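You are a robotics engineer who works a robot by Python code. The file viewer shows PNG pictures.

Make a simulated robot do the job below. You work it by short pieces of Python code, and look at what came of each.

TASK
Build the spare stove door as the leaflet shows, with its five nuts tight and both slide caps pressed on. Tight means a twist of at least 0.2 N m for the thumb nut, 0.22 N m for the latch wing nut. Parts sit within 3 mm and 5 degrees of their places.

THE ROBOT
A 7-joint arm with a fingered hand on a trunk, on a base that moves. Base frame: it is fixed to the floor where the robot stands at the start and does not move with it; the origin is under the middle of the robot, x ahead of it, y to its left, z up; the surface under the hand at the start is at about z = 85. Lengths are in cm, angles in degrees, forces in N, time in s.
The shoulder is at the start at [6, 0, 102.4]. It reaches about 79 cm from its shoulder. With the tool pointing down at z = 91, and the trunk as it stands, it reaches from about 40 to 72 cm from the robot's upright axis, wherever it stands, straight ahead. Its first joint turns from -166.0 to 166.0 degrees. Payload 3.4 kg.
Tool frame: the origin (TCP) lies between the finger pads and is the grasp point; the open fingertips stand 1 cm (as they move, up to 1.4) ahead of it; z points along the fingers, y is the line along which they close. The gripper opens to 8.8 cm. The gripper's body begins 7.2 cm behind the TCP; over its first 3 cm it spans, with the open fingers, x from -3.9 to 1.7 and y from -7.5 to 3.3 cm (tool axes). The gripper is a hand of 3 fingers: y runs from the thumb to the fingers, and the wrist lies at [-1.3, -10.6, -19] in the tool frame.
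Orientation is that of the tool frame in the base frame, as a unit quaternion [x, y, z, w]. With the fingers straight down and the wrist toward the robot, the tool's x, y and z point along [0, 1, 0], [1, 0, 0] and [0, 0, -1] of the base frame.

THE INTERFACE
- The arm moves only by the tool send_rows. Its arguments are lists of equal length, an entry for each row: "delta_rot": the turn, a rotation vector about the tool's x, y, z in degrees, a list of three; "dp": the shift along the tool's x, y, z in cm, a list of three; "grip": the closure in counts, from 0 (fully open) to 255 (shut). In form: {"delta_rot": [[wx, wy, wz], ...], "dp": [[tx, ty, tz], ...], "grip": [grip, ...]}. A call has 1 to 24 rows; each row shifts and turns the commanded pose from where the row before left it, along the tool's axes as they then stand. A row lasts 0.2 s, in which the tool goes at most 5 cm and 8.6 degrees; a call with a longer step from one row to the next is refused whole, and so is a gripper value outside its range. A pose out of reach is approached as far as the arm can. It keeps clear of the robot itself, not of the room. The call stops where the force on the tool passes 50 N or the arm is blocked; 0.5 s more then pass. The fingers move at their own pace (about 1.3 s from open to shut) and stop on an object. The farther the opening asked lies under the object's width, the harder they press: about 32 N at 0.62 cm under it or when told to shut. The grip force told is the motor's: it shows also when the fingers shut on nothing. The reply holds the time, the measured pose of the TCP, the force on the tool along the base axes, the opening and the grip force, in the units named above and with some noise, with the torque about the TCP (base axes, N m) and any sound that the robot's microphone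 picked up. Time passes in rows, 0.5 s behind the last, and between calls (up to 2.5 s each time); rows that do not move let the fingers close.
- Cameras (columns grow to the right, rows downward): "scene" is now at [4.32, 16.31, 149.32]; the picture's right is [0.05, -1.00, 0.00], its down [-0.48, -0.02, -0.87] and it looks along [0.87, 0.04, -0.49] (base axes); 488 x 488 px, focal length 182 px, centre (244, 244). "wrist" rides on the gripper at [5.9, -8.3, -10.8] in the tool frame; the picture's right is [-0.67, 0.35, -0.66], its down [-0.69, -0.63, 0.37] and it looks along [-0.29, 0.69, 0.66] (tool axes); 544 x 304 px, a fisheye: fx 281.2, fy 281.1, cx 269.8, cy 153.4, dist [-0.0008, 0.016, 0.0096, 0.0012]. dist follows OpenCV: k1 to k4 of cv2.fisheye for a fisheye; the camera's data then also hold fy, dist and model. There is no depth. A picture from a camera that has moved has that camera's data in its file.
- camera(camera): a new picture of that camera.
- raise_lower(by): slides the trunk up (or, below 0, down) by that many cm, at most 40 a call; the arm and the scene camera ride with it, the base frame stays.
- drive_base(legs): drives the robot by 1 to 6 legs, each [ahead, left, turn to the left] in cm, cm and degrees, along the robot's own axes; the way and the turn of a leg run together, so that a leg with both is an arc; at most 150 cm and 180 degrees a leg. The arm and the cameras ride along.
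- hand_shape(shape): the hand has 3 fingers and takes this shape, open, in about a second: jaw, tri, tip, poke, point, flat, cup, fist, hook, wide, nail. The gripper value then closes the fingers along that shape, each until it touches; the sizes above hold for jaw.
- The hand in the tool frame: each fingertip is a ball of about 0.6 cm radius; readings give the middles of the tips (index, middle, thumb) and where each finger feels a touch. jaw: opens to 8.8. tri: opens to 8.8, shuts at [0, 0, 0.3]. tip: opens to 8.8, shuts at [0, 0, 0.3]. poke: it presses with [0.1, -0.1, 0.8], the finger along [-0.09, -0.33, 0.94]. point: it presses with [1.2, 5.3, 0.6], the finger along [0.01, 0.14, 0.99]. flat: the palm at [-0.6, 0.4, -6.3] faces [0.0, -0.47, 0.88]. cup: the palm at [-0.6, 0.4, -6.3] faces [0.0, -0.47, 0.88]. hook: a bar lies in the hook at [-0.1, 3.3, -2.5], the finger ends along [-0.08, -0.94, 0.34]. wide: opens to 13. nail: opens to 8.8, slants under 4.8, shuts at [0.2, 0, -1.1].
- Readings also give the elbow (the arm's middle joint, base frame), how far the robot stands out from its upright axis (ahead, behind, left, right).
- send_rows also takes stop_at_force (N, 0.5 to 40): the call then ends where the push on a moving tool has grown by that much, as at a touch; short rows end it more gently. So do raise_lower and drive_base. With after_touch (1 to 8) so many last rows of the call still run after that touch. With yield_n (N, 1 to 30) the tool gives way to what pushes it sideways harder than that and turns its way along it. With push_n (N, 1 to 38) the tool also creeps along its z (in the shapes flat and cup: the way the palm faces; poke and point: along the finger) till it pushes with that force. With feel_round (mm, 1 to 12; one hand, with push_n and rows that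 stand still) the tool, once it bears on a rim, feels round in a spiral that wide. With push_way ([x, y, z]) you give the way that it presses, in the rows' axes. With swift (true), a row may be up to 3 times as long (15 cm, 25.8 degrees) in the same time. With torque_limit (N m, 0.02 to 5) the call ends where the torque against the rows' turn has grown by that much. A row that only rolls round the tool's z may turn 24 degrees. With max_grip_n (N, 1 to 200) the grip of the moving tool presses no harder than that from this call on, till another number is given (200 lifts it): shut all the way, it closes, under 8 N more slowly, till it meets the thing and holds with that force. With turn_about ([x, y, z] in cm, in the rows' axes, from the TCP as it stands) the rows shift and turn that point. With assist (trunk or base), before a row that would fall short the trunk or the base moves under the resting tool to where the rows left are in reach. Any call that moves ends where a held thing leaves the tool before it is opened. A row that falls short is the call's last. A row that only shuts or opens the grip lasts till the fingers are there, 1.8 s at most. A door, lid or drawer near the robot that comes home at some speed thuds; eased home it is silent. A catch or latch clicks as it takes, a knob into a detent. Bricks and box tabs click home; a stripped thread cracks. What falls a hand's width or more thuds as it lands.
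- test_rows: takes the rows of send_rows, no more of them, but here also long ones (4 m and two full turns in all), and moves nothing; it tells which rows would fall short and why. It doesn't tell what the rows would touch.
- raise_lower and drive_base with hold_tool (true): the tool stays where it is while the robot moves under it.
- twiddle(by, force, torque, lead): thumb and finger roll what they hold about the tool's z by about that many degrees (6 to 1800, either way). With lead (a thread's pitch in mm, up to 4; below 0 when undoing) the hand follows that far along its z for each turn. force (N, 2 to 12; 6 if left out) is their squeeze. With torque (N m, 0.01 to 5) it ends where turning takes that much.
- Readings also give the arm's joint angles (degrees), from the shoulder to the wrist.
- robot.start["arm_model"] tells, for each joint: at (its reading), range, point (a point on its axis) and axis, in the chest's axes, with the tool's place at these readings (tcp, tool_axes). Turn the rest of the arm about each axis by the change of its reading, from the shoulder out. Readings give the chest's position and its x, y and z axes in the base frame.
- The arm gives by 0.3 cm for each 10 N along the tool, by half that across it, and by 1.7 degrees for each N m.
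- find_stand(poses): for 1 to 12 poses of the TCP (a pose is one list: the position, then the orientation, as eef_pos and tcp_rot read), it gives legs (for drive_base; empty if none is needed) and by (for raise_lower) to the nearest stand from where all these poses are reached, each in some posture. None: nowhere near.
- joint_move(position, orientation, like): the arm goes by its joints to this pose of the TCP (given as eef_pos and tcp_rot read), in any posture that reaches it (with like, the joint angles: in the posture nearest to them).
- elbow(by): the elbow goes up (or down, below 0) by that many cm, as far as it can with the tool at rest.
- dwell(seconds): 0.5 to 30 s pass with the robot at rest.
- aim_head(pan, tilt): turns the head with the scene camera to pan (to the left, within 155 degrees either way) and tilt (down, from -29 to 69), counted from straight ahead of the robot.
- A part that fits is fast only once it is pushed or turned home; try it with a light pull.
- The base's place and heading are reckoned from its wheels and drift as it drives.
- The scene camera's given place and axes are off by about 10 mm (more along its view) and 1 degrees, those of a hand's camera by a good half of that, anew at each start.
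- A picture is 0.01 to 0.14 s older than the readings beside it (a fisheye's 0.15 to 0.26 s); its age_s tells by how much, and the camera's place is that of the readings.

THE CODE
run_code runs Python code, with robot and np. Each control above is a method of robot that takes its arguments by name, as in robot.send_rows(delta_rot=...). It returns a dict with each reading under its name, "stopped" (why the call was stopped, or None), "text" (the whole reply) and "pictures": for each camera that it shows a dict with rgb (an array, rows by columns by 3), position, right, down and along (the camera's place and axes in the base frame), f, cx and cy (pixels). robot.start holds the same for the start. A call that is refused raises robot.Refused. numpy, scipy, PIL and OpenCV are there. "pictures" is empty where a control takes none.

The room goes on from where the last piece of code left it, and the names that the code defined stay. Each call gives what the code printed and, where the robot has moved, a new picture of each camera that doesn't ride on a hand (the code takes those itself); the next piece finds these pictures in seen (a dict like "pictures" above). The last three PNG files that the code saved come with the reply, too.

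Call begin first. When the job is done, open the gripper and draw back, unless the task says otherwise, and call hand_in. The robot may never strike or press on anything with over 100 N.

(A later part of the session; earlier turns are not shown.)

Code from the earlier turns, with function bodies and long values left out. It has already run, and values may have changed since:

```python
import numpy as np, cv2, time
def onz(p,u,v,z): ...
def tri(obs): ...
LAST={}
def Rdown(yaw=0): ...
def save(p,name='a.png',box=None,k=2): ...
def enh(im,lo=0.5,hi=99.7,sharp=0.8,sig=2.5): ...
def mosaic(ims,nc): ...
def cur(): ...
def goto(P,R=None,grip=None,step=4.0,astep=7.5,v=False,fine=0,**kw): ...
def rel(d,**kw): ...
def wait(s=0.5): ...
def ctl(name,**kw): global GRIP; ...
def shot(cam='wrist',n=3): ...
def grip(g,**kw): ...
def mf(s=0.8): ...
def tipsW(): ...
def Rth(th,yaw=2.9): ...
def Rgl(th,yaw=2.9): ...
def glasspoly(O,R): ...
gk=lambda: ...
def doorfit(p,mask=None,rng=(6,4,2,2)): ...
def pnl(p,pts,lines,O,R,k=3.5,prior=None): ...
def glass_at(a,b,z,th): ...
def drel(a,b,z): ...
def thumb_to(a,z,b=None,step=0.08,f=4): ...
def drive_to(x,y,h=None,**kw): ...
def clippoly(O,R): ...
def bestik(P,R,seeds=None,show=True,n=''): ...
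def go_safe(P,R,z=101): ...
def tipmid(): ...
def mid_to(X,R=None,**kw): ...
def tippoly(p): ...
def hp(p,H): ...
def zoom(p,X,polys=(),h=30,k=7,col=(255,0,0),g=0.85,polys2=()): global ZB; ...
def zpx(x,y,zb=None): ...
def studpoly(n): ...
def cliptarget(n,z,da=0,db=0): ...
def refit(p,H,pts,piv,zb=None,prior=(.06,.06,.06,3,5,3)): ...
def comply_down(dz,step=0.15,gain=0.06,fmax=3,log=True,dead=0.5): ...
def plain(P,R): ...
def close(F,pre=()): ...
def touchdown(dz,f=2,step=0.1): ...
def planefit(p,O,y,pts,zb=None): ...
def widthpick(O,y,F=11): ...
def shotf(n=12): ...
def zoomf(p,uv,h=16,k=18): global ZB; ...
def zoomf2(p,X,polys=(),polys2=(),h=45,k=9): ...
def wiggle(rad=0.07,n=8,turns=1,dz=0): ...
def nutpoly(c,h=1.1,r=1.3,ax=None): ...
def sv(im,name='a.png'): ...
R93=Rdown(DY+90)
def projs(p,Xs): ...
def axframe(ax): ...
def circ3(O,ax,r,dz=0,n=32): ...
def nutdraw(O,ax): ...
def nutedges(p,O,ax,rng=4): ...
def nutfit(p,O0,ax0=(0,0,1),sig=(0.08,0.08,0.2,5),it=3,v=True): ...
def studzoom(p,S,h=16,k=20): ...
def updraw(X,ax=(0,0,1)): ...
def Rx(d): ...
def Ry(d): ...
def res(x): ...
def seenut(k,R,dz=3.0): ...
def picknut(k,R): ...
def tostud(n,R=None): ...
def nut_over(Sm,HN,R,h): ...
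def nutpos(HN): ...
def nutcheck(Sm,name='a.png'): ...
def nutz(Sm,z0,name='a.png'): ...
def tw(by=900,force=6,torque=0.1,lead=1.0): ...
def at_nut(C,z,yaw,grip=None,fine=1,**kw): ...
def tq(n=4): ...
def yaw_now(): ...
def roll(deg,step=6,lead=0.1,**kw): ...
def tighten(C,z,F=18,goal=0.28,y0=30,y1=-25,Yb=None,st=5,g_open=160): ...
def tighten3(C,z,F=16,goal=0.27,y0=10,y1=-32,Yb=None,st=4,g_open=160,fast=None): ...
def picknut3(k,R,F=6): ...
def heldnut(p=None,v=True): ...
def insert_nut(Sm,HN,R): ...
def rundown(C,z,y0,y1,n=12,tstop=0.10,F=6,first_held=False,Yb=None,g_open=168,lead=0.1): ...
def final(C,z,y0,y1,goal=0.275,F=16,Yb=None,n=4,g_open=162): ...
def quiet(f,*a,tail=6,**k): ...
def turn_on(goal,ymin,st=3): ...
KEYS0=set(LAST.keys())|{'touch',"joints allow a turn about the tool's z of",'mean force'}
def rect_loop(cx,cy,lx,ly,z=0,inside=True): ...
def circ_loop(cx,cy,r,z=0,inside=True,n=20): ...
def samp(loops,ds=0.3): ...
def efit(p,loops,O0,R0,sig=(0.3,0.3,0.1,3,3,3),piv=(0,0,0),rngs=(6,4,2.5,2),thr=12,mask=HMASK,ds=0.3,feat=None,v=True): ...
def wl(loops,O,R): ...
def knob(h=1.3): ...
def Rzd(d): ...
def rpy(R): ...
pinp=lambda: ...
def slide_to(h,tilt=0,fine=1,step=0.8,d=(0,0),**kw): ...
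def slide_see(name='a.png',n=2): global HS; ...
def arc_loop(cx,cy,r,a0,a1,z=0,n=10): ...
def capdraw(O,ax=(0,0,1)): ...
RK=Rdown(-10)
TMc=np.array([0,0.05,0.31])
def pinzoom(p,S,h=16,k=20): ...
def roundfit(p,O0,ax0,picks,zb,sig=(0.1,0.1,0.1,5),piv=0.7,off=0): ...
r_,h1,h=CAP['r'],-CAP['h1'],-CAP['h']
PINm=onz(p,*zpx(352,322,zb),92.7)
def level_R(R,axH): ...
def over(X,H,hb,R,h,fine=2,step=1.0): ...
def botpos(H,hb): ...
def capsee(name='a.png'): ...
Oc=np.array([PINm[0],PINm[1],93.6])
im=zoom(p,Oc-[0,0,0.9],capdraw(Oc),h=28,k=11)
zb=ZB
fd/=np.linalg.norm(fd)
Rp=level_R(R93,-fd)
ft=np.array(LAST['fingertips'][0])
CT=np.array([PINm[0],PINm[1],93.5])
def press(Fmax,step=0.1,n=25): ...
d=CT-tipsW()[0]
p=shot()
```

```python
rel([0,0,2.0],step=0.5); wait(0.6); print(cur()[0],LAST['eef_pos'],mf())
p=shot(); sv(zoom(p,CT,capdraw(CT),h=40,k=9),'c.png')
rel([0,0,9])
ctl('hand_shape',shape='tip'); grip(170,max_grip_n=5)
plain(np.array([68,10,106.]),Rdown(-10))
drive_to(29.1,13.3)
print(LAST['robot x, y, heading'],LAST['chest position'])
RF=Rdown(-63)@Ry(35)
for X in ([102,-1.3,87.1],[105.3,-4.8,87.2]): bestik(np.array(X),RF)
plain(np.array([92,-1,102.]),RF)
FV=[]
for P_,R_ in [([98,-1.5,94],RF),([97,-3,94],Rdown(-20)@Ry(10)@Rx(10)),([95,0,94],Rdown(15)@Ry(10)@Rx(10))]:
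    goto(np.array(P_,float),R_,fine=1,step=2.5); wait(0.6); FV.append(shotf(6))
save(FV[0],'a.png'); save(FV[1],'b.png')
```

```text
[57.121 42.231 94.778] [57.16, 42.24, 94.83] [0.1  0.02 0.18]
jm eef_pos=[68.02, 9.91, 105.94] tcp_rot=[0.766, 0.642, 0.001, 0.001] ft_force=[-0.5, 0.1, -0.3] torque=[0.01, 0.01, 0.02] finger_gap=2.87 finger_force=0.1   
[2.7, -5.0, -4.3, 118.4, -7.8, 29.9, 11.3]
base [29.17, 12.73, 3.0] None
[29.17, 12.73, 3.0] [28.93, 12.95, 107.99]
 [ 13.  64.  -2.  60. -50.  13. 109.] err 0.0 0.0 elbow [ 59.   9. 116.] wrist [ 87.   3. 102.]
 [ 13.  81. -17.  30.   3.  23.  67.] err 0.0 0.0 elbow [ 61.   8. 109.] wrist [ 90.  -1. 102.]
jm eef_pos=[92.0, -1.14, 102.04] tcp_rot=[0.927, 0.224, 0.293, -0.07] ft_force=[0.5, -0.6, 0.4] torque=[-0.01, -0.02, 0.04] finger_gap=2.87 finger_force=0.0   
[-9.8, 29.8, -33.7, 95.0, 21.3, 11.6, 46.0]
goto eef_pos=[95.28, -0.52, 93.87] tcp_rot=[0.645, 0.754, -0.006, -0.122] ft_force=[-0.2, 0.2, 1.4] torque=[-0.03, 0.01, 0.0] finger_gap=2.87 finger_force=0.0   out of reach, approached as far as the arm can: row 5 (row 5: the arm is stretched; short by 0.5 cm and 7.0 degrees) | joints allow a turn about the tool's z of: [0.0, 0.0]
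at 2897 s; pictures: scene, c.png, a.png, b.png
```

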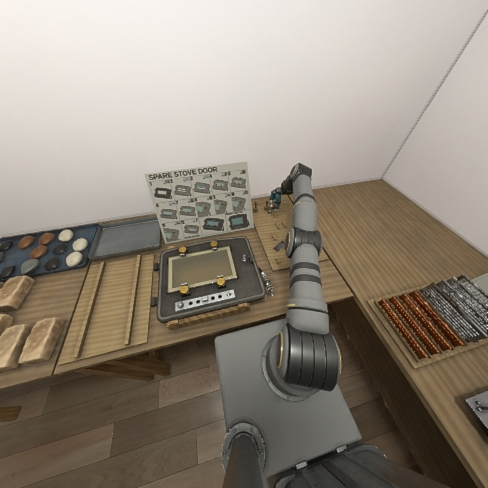

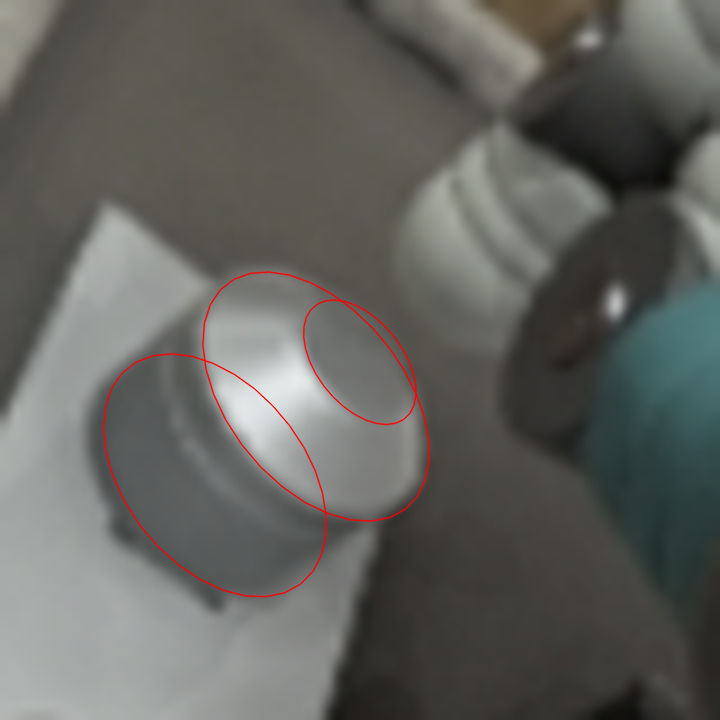

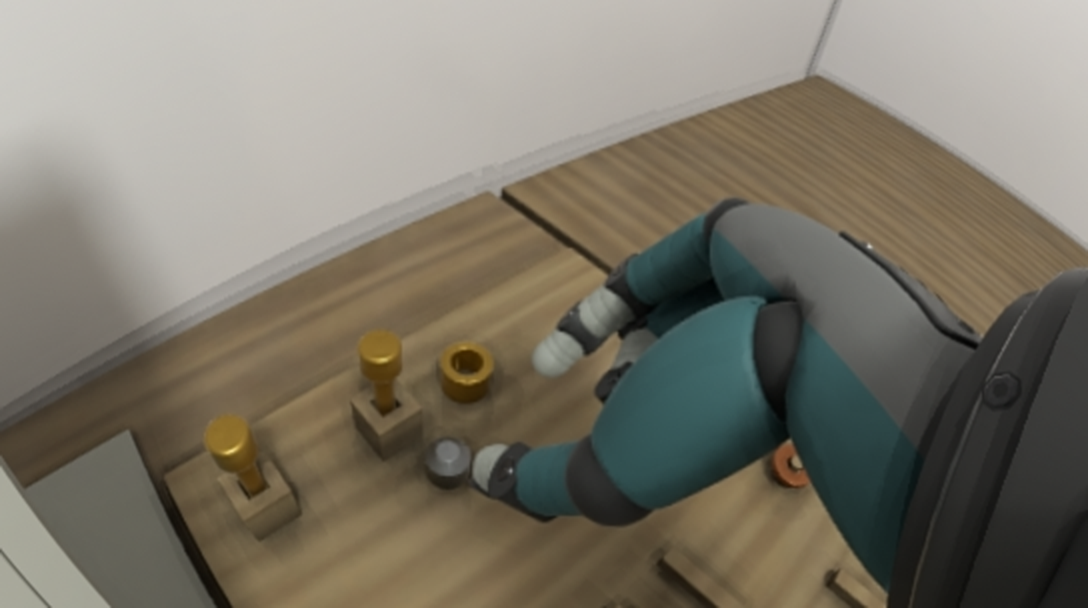

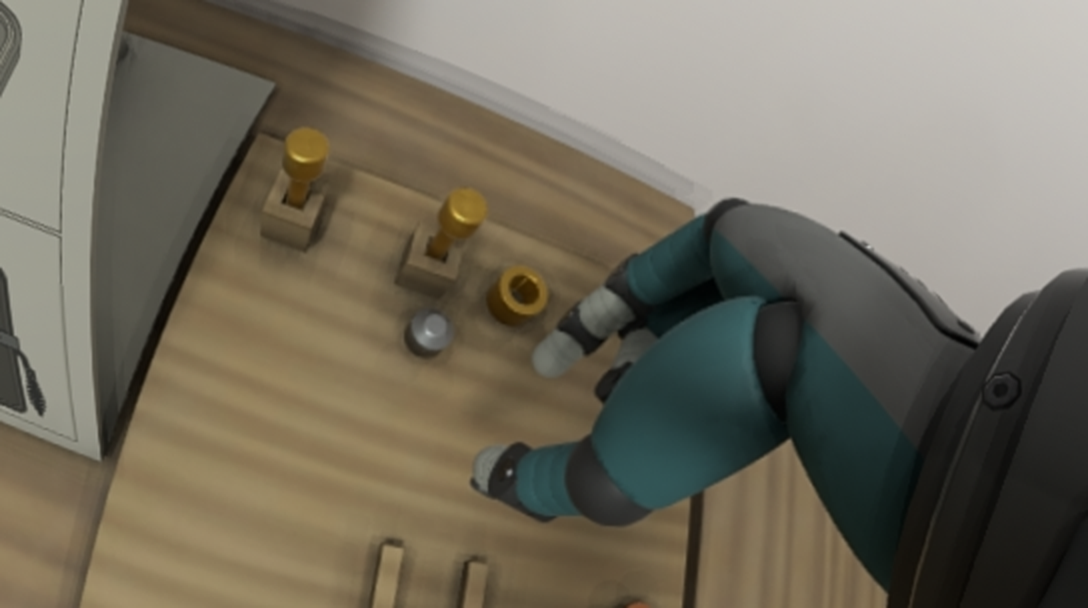

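```python
def t2(*pp): return tri([(FV[i],x/2-0.25,y/2-0.25) for i,(x,y) in enumerate(pp)])
K2,e=t2((449,459),(433,324)); print(K2,e)
BU,e=t2((467,361),(523,287)); print(BU,e)
HP2,e=t2((380,343),(465,204)); print(HP2,e)
HP1,e=t2((227,432),(306,143)); print(HP1,e)
def bushdraw(O,ax=(0,0,1)): return [circ3(O,ax,0.62),circ3(O,ax,1.05),circ3(O,ax,1.05,-1.6)]
def pindraw(O,ax=(0,0,1)): return [circ3(O,ax,0.7),circ3(O,ax,0.7,-1.2),circ3(O,ax,0.35,-1.2),circ3(O,ax,0.35,-3.6)]
ims=[]
for q in FV:
    ims+= [zoom(q,K2-[0,0,.7],capdraw(K2),h=18,k=8),zoom(q,BU-[0,0,.7],bushdraw(BU),h=18,k=8),zoom(q,HP2-[0,0,2],pindraw(HP2),h=36,k=4),zoom(q,HP1-[0,0,2],pindraw(HP1),h=36,k=4)]
sv(mosaic(ims,4))
```

```text
[100.748  -0.758  88.094] [[-0.9, -2.6], [-1.5, 2.3]]
[103.68   -3.871  88.546] [[-0.4, -1.0], [-0.5, 1.0]]
[103.328   0.193  92.629] [[-0.2, -0.3], [-0.2, 0.3]]
[103.201   5.867  92.394] [[-0.4, -0.9], [-0.4, 0.8]]
at 2897 s; pictures: a.png
```

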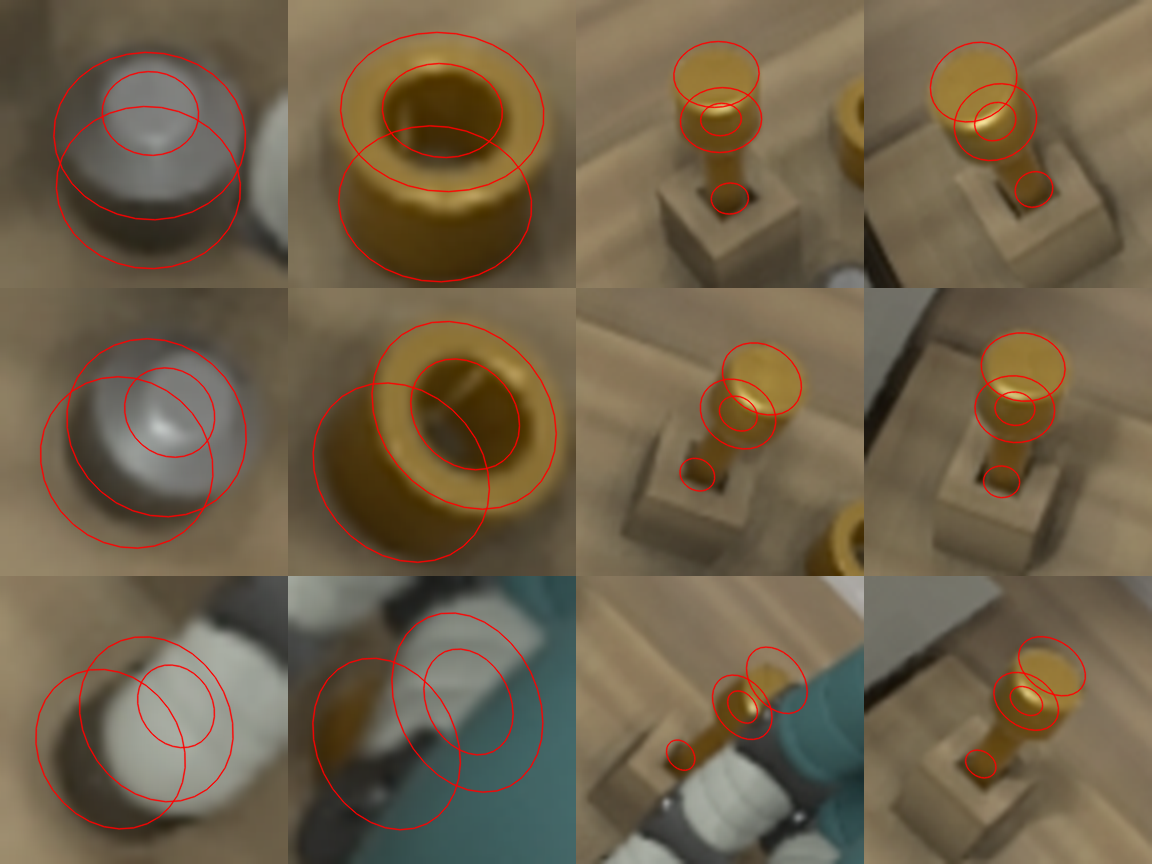

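```python
a=onz(FV[0],449/2,457/2,87.49); b=onz(FV[1],435/2,321/2,87.49); print(a,b)
K2=(a+b)/2
goto(np.array([95,-1.5,96.]),Rdown(-30)@Ry(20),step=2.5)
RF=Rdown(-63)@Ry(33)
goto(K2+[0,0,-0.65]+RF@np.array([0,0,-3.5]),RF,fine=1,step=2,grip=178); wait(0.6); print(LAST['joint angles'])
p=shotf(6); FV.append(p); save(p,'b.png')
sv(zoom(p,K2-[0,0,.7],capdraw(K2),h=28,k=11,polys2=tippoly(p))); zb=ZB
```

```text
[100.826  -0.941  87.49 ] [101.393  -1.001  87.49 ]
[-3.2, 59.1, -30.5, 70.6, 36.5, 10.3, 41.0]
at 2902 s; pictures: scene, b.png, a.png
```

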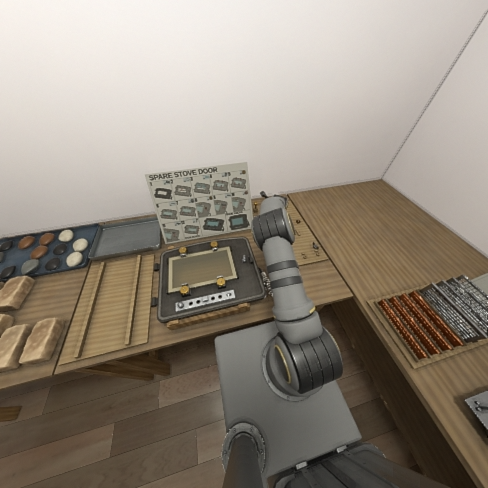

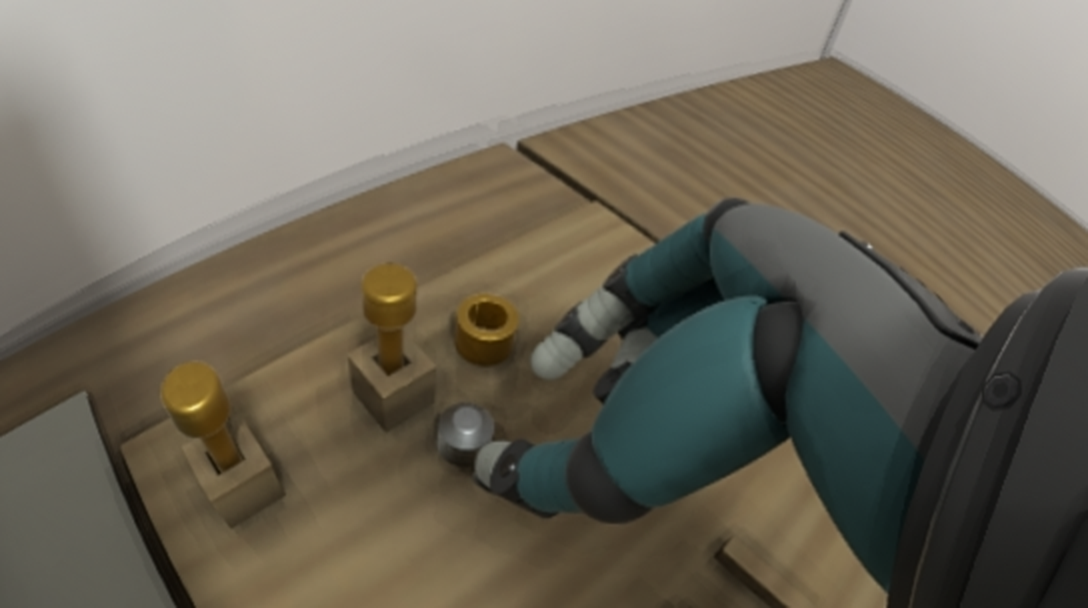

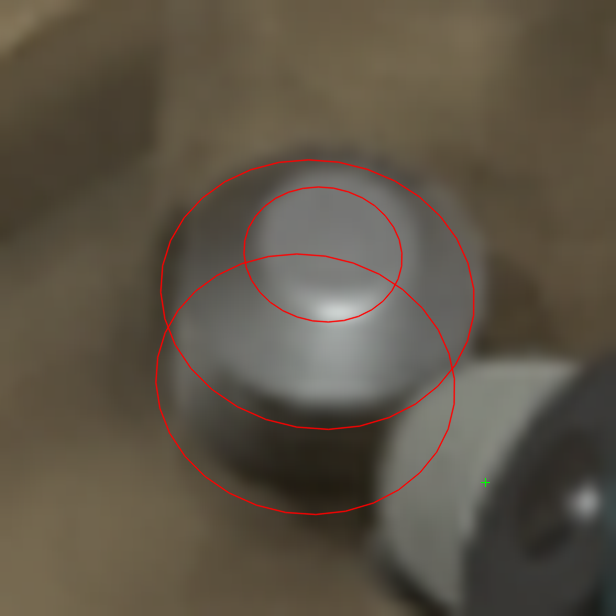

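```python
K2=onz(p,*zpx(337,238,zb),87.49); print(K2,cur()[0],LAST['eef_pos'])
mid_to(K2+[0,0,-0.68]+RF@np.array([0,0,-1.5]),RF,fine=1,step=1)
mid_to(K2+[0,0,-0.68],RF,fine=2,step=0.6,stop_at_force=3); wait(0.6); print(tipsW(),mf(),LAST['eef_pos'],cur()[0])
p=shotf(6); save(p,'b.png')
sv(zoom(p,K2-[0,0,.7],capdraw(K2),h=40,k=9,polys2=tippoly(p))); zb=ZB
```

```text
[101.144  -1.1    87.49 ] [99.4   -1.806 89.812] [99.37, -1.77, 89.86]
[[102.01  -2.91  86.8 ]
 [ 98.41  -2.16  89.99]
 [100.29   0.7   86.83]] [ 0.16 -0.24 -0.2 ] [100.95, -1.23, 87.08] [100.961  -1.188  87.031]
at 2909 s; pictures: scene, b.png, a.png
```

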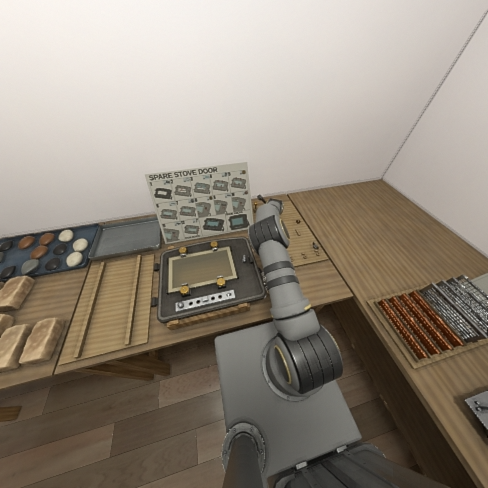

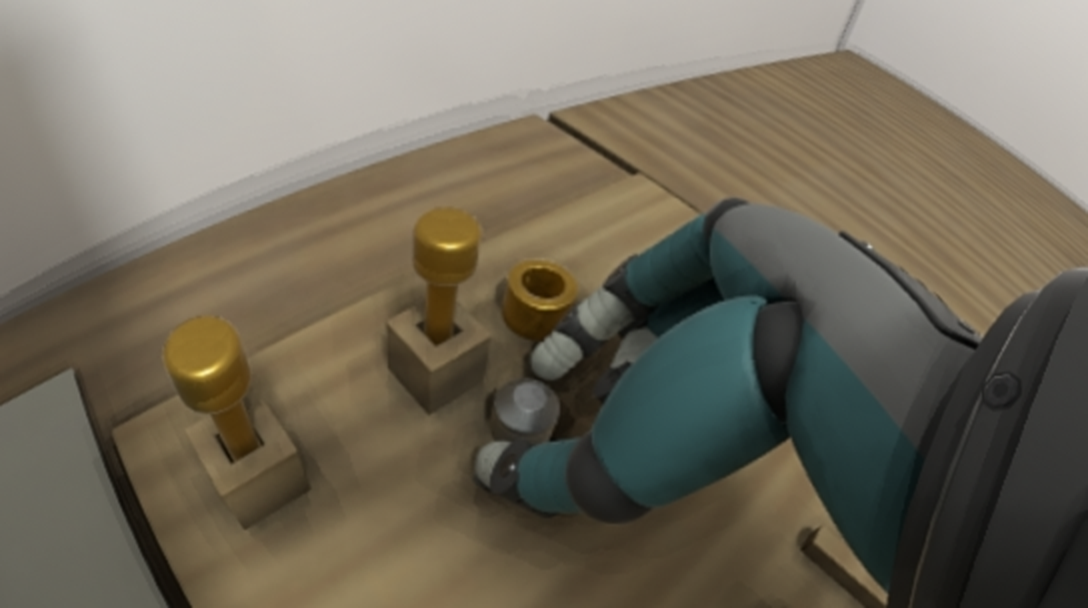

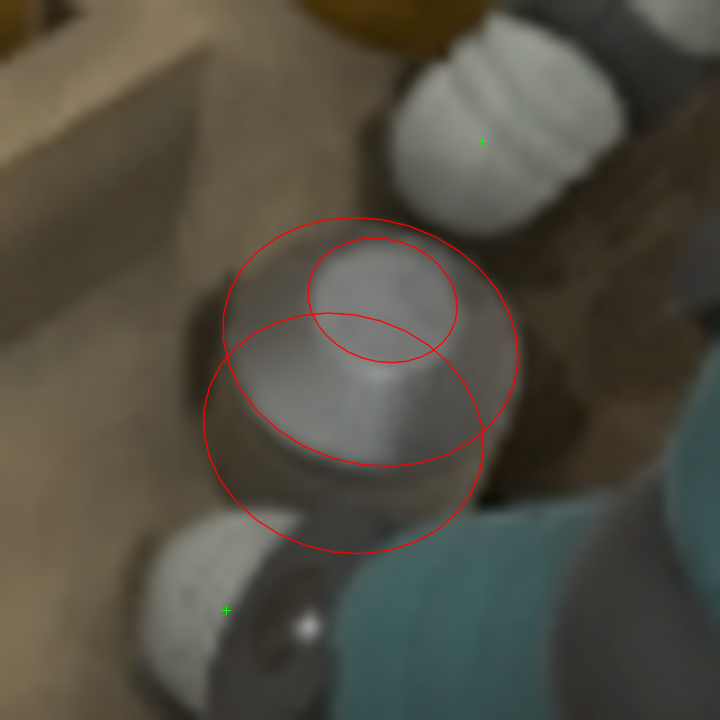

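```python
FV.append(p)
close(3.5)
P,R=cur(); HK=(R.T@(K2-P),R.T@np.array([0,0,1.]))
rel([0,0,0.8],step=0.4); rel([-3,-0.5,3],step=1.2); wait(0.5)
print('gap',LAST['finger_gap'],LAST['finger_force'],LAST['fingertips'],LAST.get('touch'))
p=shotf(4); P,R=cur(); O=P+R@HK[0]; ax=R@HK[1]
sv(zoom(p,O-ax*0.7,capdraw(O,ax),h=32,k=11,polys2=tippoly(p))); zb=ZB
PIN2=np.array([57.56,26.36,92.7])
for yw in (93,60,120): bestik(PIN2+[0,0,1.2],Rdown(yw)@Ry(33),n=str(yw))
```

```text
eef_pos=[100.95, -1.22, 87.09] tcp_rot=[0.932, 0.225, 0.276, -0.063] ft_force=[-0.4, 0.5, 0.9] torque=[-0.01, 0.01, 0.04] finger_gap=1.06 finger_force=3.5   mean force: [0.02, -0.06, 0.28] | touch: [[0.16, 1.06, 0.28], -, [-0.02, -0.68, 0.29]]
gap 1.12 3.7 [[-0.07, 1.44, 0.34], [-0.69, -0.24, -4.52], [-0.04, -1.18, 0.26]] [[0.05, 1.1, 0.27], None, [0.06, -0.65, 0.26]]
93 [  -3.   21.   -1.  120.   40.   75. -101.] err 0.0 0.0 elbow [ 48.  15. 131.] wrist [ 70.  16. 109.]
60 [  3.   9.  -4. 138.  58.  61. -95.] err 0.0 0.0 elbow [ 43.  13. 133.] wrist [ 62.  11. 109.]
120 [ -10.   28.    2.  109.   27.   84. -107.] err 0.0 0.0 elbow [ 50.  17. 130.] wrist [ 73.  23. 109.]
at 2913 s; pictures: scene, a.png
```

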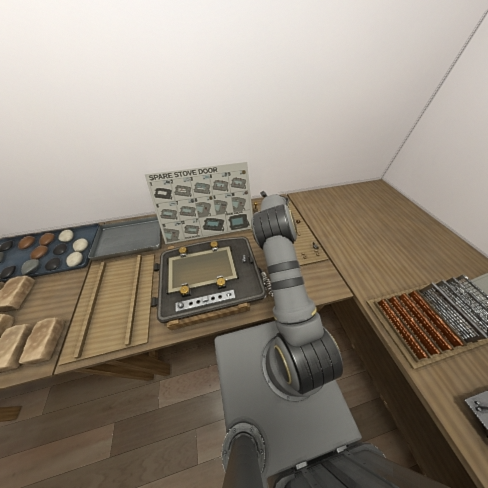

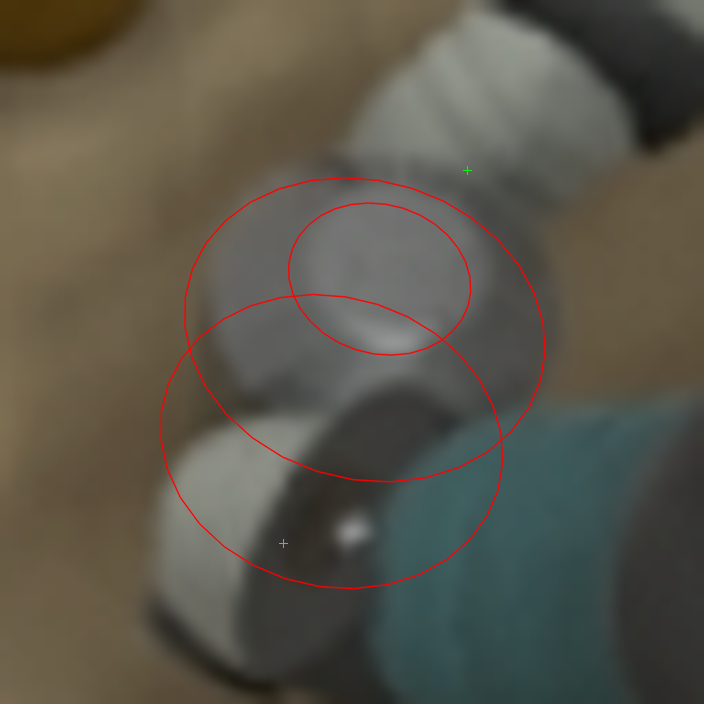

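```python
ST=np.array([84.5,-4.3,86.0])
def stage(H,hb,R):
    over(ST+[0,0,0],H,hb,R,4.0,fine=0,step=2.5)
    over(ST,H,hb,R,0.5,fine=1,step=1.2)
    touchdown(0.9,1.5,0.08); wait(0.5); print(botpos(H,hb),mf())
    P,R_=cur(); return P+R_@H[0]
O=stage(HK,1.5,RF)
grip(200); wait(0.5); grip(175); wait(0.5)
rel([0,0,4],step=1); rel([0,0,9])
ctl('hand_shape',shape='tri'); grip(175,max_grip_n=4)
plain(np.array([84,-4.3,102.]),RK)
K2=np.array([O[0],O[1],87.49])
goto(K2+[0,0,3.2],RK,grip=150,fine=1); wait(0.6)
p=shotf(6)
sv(zoom(p,K2-[0,0,.7],capdraw(K2),h=28,k=11,polys2=tippoly(p))); zb=ZB
```

```text
goto eef_pos=[84.23, -4.34, 86.93] tcp_rot=[0.932, 0.225, 0.276, -0.069] ft_force=[0.4, 0.2, 1.3] torque=[-0.01, 0.01, -0.01] finger_gap=1.09 finger_force=3.5 STOP: stopped in row 11: the force on the tool changed by as much as was asked; the commanded pose now lies on the row's line, as far along as the tool got touch: [[0.15, 1.06, 0.33], -, [0.05, -0.76, 0.28]] | joints allow a turn about the tool's z of: [160.0, -360.0] | stopped in row 11: the force on the tool changed by as much as was asked; the commanded pose now lies on the row's line, as far along as the tool got
[84.389 -4.224 85.934] [-0.31  0.04  1.  ]
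jm eef_pos=[83.86, -4.3, 102.01] tcp_rot=[0.766, 0.642, -0.001, 0.001] ft_force=[-0.4, -0.4, -0.3] torque=[-0.01, -0.01, 0.0] finger_gap=2.74 finger_force=0.1   
[26.9, 20.8, 0.2, 94.7, 16.5, 29.4, -25.7]
at 2934 s; pictures: scene, a.png
```

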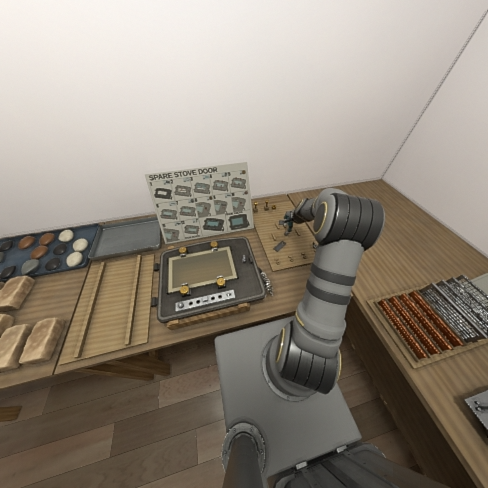

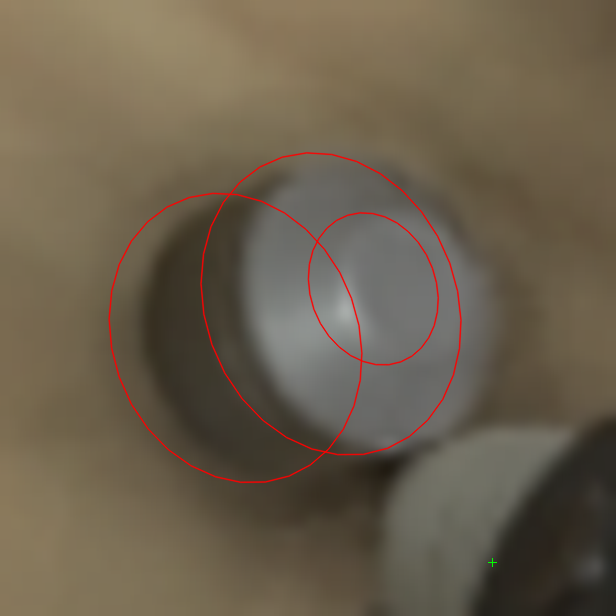

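```python
K2=onz(p,*zpx(373+36,289+1,zb),87.49); print(K2)
goto(K2+[0,0,2.0],RK,grip=182,fine=0)
goto(np.array([K2[0],K2[1],86.82])-RK@TMc,RK,fine=2,step=0.8); wait(0.5); print(tipsW(),mf())
close(3)
P,R=cur(); HK=(R.T@(K2-P),R.T@np.array([0,0,1.]))
rel([0,0,1.0],step=0.5); rel([0,0,3],step=1.5); wait(0.5)
print('gap',LAST['finger_gap'],LAST['finger_force'],LAST['fingertips'])
rel([0,0,13],step=3)
plain(np.array([60,27,104.5]),R93)
goto(PIN2+R93@np.array([-1.8,1.0,0])+[0,0,3.9],R93,fine=1,step=2.5); wait(0.6)
p=shotf(8); P,R=cur(); O=P+R@HK[0]; ax=R@HK[1]
im1,zb=pinzoom(p,PIN2); im2=zoom(p,O-ax*0.6,capdraw(O,ax),h=32,k=10,polys2=tippoly(p)); zb2=ZB
sv(np.hstack([im1,im2])); print(zb,zb2,LAST['finger_gap'],LAST.get('touch'))
```

```text
[84.503 -4.452 87.49 ]
[[86.38 -4.06 86.9 ]
 [86.14 -5.52 86.82]
 [82.6  -4.19 86.84]] [-0.08 -0.34  0.  ]
 eef_pos=[84.47, -4.57, 87.22] tcp_rot=[0.765, 0.644, -0.001, 0.001] ft_force=[0.4, -1.1, 0.2] torque=[-0.05, 0.0, 0.0] finger_gap=1.05 finger_force=2.9   mean force: [0.14, -0.15, -0.06] | touch: [[0.48, 0.74, 0.4], [-0.52, 0.81, 0.42], [0.01, -0.74, 0.26]]
gap 1.04 2.9 [[0.84, 1.06, 0.42], [-0.78, 1.12, 0.37], [0.08, -1.31, 0.34]]
jm eef_pos=[60.08, 27.13, 104.37] tcp_rot=[-0.023, 1.0, 0.002, -0.001] ft_force=[0.1, 0.5, -0.5] torque=[-0.01, 0.0, 0.01] finger_gap=1.0 finger_force=3.2   touch: [[0.46, 0.78, 0.45], [-0.44, 0.75, 0.41], [-0.04, -0.77, 0.29]]
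[0.0, -12.5, 3.4, 129.0, 41.7, 67.3, -104.5]
(np.int64(182), np.int64(196), 20) (np.int64(231), np.int64(171), 10) 0.88 [[0.6, 0.82, 0.43], [-0.45, 0.79, 0.4], [0.02, -0.79, 0.27]]
at 2950 s; pictures: scene, a.png
```

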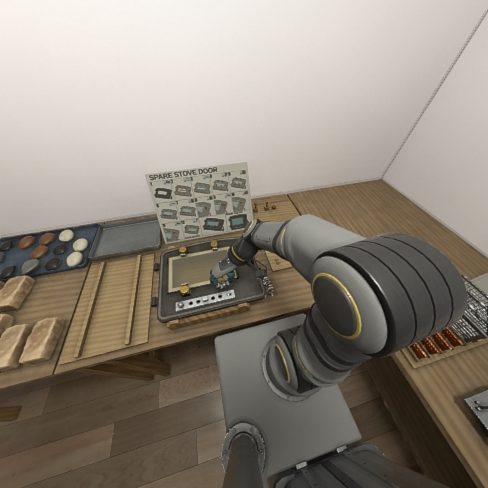

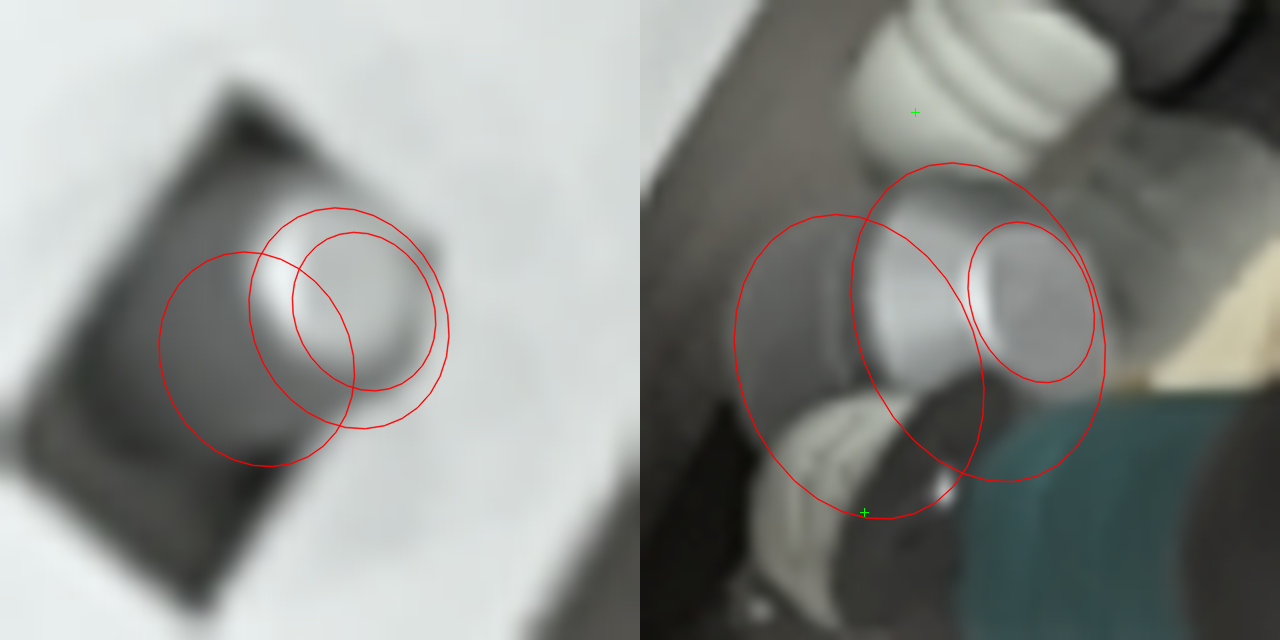

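```python
PINm=onz(p,*zpx(353,285,zb),92.7); print(PINm)
O0=P+R@np.array([0.02,0.1,HK[0][2]])
O,ax=roundfit(p,O0,[0,0,1],[(1047,305,0,0),(868,290,r_,h1),(880,215,r_,h1),(885,370,r_,h1),(733,330,r_,h),(765,250,r_,h),(820,215,r_,h),(752,440,r_,h)],zb2,sig=(0.05,0.04,0.1,8),off=640)
print(O,ax); HK=(R.T@(O-P),R.T@ax); print(HK)
Rc=level_R(R93,HK[1])
over(PINm,HK,1.5,Rc,1.6,fine=0); over(PINm,HK,1.5,Rc,0.2)
p=capsee('b.png')
comply_down(0.8,step=0.1,fmax=1.8)
print(botpos(HK,1.5)-PINm,mf(),LAST['finger_gap'])
p=capsee()
```

```text
[57.483 26.4   92.7  ]
roundfit [ 0.03 -0.04 -0.05  4.55  4.19] res [-0.5  0.  -0.   0.2 -0.1  0.1 -0.5  0.2  0.9]
[59.353 27.54  96.878] [0.079 0.073 0.994]
(array([-0.067,  0.11 , -0.269]), array([-0.083,  0.069, -0.994]))
[57.46 26.32 94.13] [ 0.08 -0.12 -0.38]
[57.48 26.31 94.03] [ 0.05  0.06 -0.48]
[57.48 26.31 93.93] [ 0.18  0.14 -0.3 ]
[57.51 26.31 93.83] [-0.14  0.38 -0.49]
[57.52 26.32 93.74] [0.2  0.1  0.22]
[57.52 26.32 93.64] [ 0.27  0.24 -0.06]
[57.52 26.32 93.54] [-0.14  1.05  0.16]
[57.53 26.38 93.45] [0.27 0.4  0.31]
[57.54 26.39 93.36] [0.48 0.32 1.29]
[ 0.093  0.082 -0.587] [ 0.43 -0.3   0.95] 0.54
at 2966 s; pictures: scene, b.png, a.png
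```

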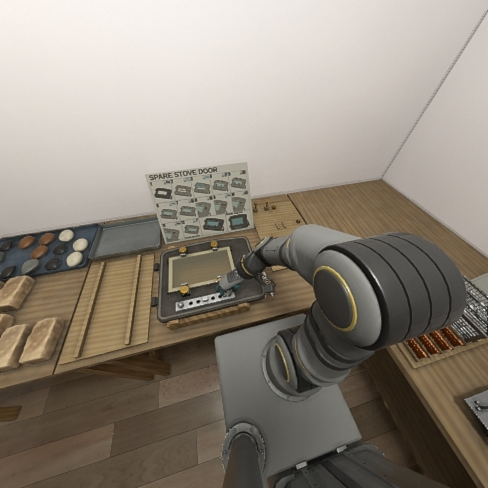

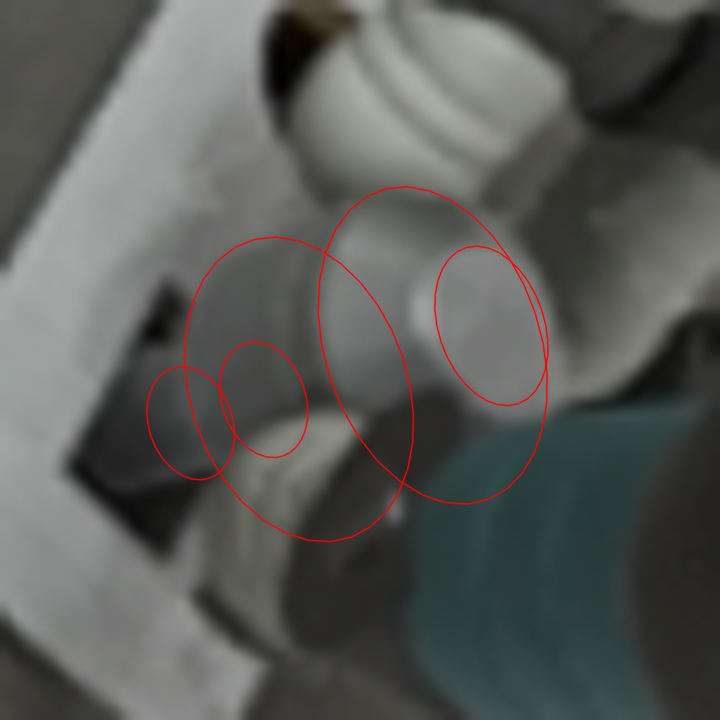

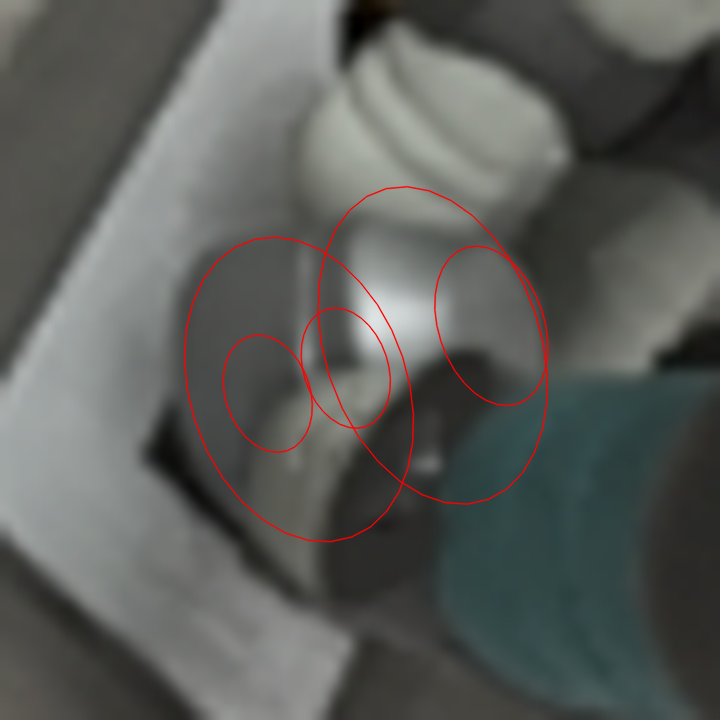

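```python
grip(180); wait(0.5)
rel([0,0,2.0],step=0.7)
goto(PINm+R93@np.array([-1.8,1.0,0])+[0,0,3.9],R93,fine=1,step=1.5); wait(0.6)
p=shotf(8)
CT=np.array([PINm[0],PINm[1],93.5])
im=zoom(p,CT-[0,0,0.9],capdraw(CT),h=28,k=11); sv(im,'b.png')
rel([0,0,4])
ctl('hand_shape',shape='poke'); wait(0.5)
Rp=level_R(Rdown(135),-fd); ft=np.array([0.2,0.0,0.25])
bestik(CT+[0,0,0.5],Rp)
goto(CT+[0,0,5.0]-Rp@ft,Rp,fine=0,step=2,astep=6)
goto(CT+[0,0,1.2]-Rp@ft,Rp,fine=2,step=1); wait(0.5)
p=shot(); print(tipsW(),LAST['joint angles'])
sv(zoom(p,CT,capdraw(CT),h=40,k=9,polys2=tippoly(p)))
```

```text
[   3.   25.    6.  117.   36.   85. -145.] err 0.0 0.0 elbow [ 49.  14. 130.] wrist [ 71.  17. 108.]
[[57.53 26.33 94.75]
 [59.59 26.21 98.36]
 [58.61 25.29 98.14]] [0.1, 23.6, 3.1, 116.1, 36.7, 86.6, -145.3]
at 2982 s; pictures: scene, b.png, a.png
```

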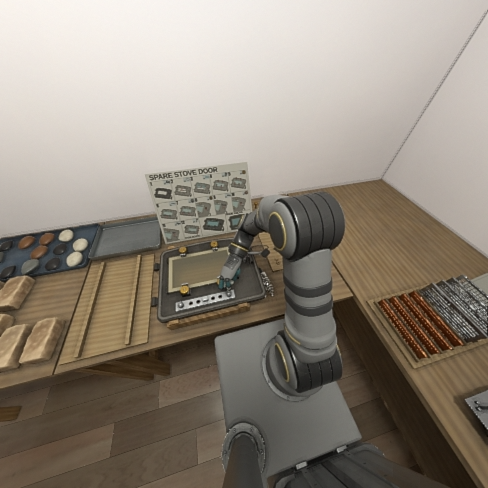

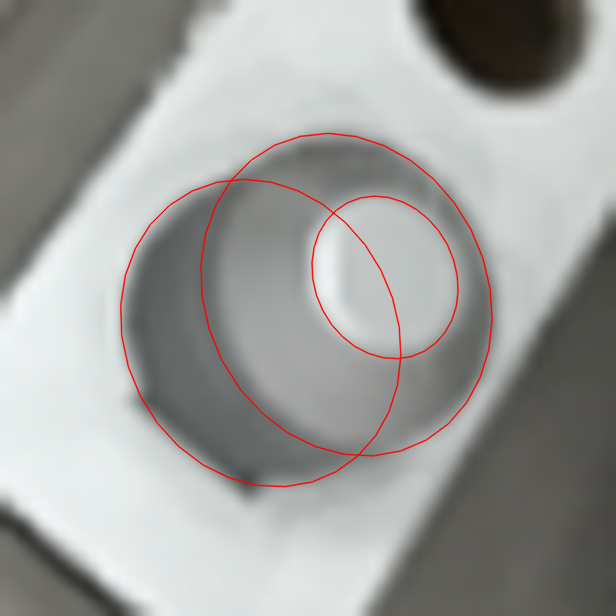

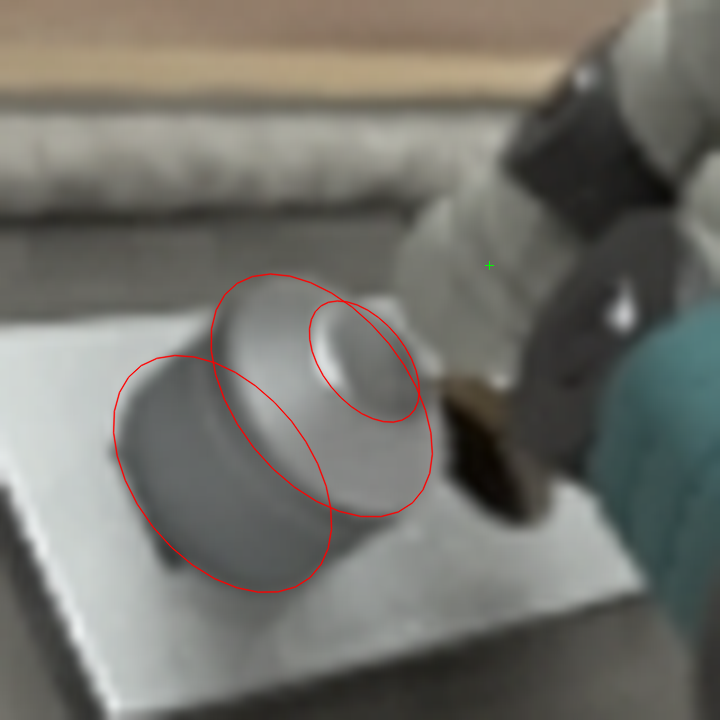

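```python
rel([0,0,-0.4],step=0.3)
press(19)
rel([0,0,2.0],step=0.5); wait(0.6); print(cur()[0],LAST['eef_pos'],mf())
p=shot(); sv(zoom(p,CT,capdraw(CT),h=40,k=9))
```

```text
94.39 [57.53 26.33 94.23] [0.5, 0.3, -0.1] [0.22, -0.06, 0.17]  
94.31 [57.54 26.33 94.15] [-0.5, 1.4, -0.9] [0.22, -0.06, 0.17]  
94.22 [57.56 26.33 94.06] [-1.3, -0.1, 0.9] [0.22, -0.06, 0.17]  
94.13 [57.65 26.23 93.93] [-0.1, -0.8, 0.3] [0.23, -0.19, 0.16]  
94.04 [57.59 26.45 93.85] [1.7, 0.6, 2.3] [0.11, 0.0, 0.21]  
93.94 [57.51 26.41 93.68] [-0.6, -1.7, 4.6] [0.19, 0.0, 0.3]  
93.84 [57.48 26.42 93.74] [0.7, -1.6, 6.3] [0.22, 0.08, 0.16]  
93.74 [57.48 26.42 93.64] [1.1, -1.2, 10.7] [0.22, 0.08, 0.16] {'heard': 'snap'} 
93.64 [57.56 26.36 93.51] [0.6, -0.6, 11.0] [0.2, -0.02, 0.15]  
93.54 [57.59 26.33 93.35] [1.8, -0.8, 14.5] [0.2, -0.08, 0.19]  
93.44 [57.46 26.47 93.17] [2.1, -2.7, 20.3] [0.18, 0.07, 0.33]  
[57.726 26.5   95.447] [57.69, 26.49, 95.45] [-0.15  0.17 -0.02]
at 2991 s; pictures: scene, a.png
```

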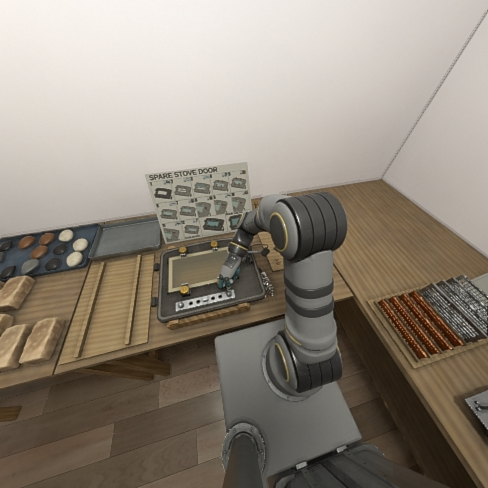

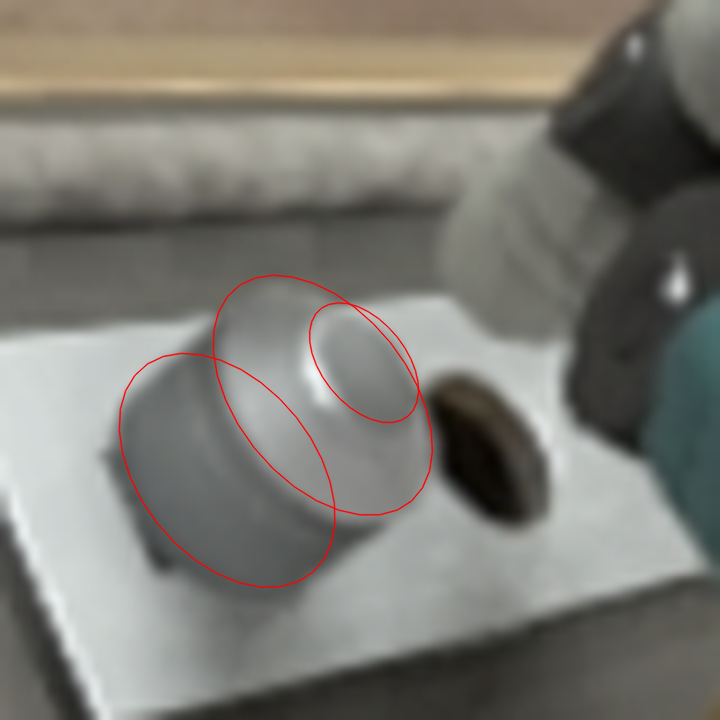

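```python
rel([0,0,7])
ctl('hand_shape',shape='tip'); grip(165,max_grip_n=4)
SP=np.array([69.98,18.9,94.9])
goto(np.array([70,20,103.]),Rdown(110),step=3)
XV=[]
for yw,tb in [(130,0),(90,0),(50,0),(60,-22)]:
    R_=Rdown(yw)@Ry(tb)
    goto(SP+R_@np.array([-2.2,1.2,0])+[0,0,3.0],R_,fine=1,step=2.5); wait(0.6); XV.append(shotf(8))
    print(LAST['joint angles'])
ims=[];zbs=[]
for q in XV:
    ims.append(zoom(q,SP-[0,0.8,1.7],[circ3(SP,[0,0,1],0.3)],h=50,k=6)); zbs.append(ZB)
sv(mosaic(ims,2)); print(zbs)
```

```text
[2.8, 27.6, 1.1, 92.4, 27.5, 85.5, -137.3]
[5.8, 18.0, -2.9, 106.7, 41.5, 66.6, -116.5]
[4.9, 4.7, -5.0, 124.3, 51.7, 40.7, -94.2]
[1.5, -4.9, -2.5, 135.2, 61.3, 26.0, -119.5]
[(np.int64(126), np.int64(164), 6), (np.int64(131), np.int64(172), 6), (np.int64(138), np.int64(174), 6), (np.int64(115), np.int64(155), 6)]
at 3010 s; pictures: scene, a.png
```

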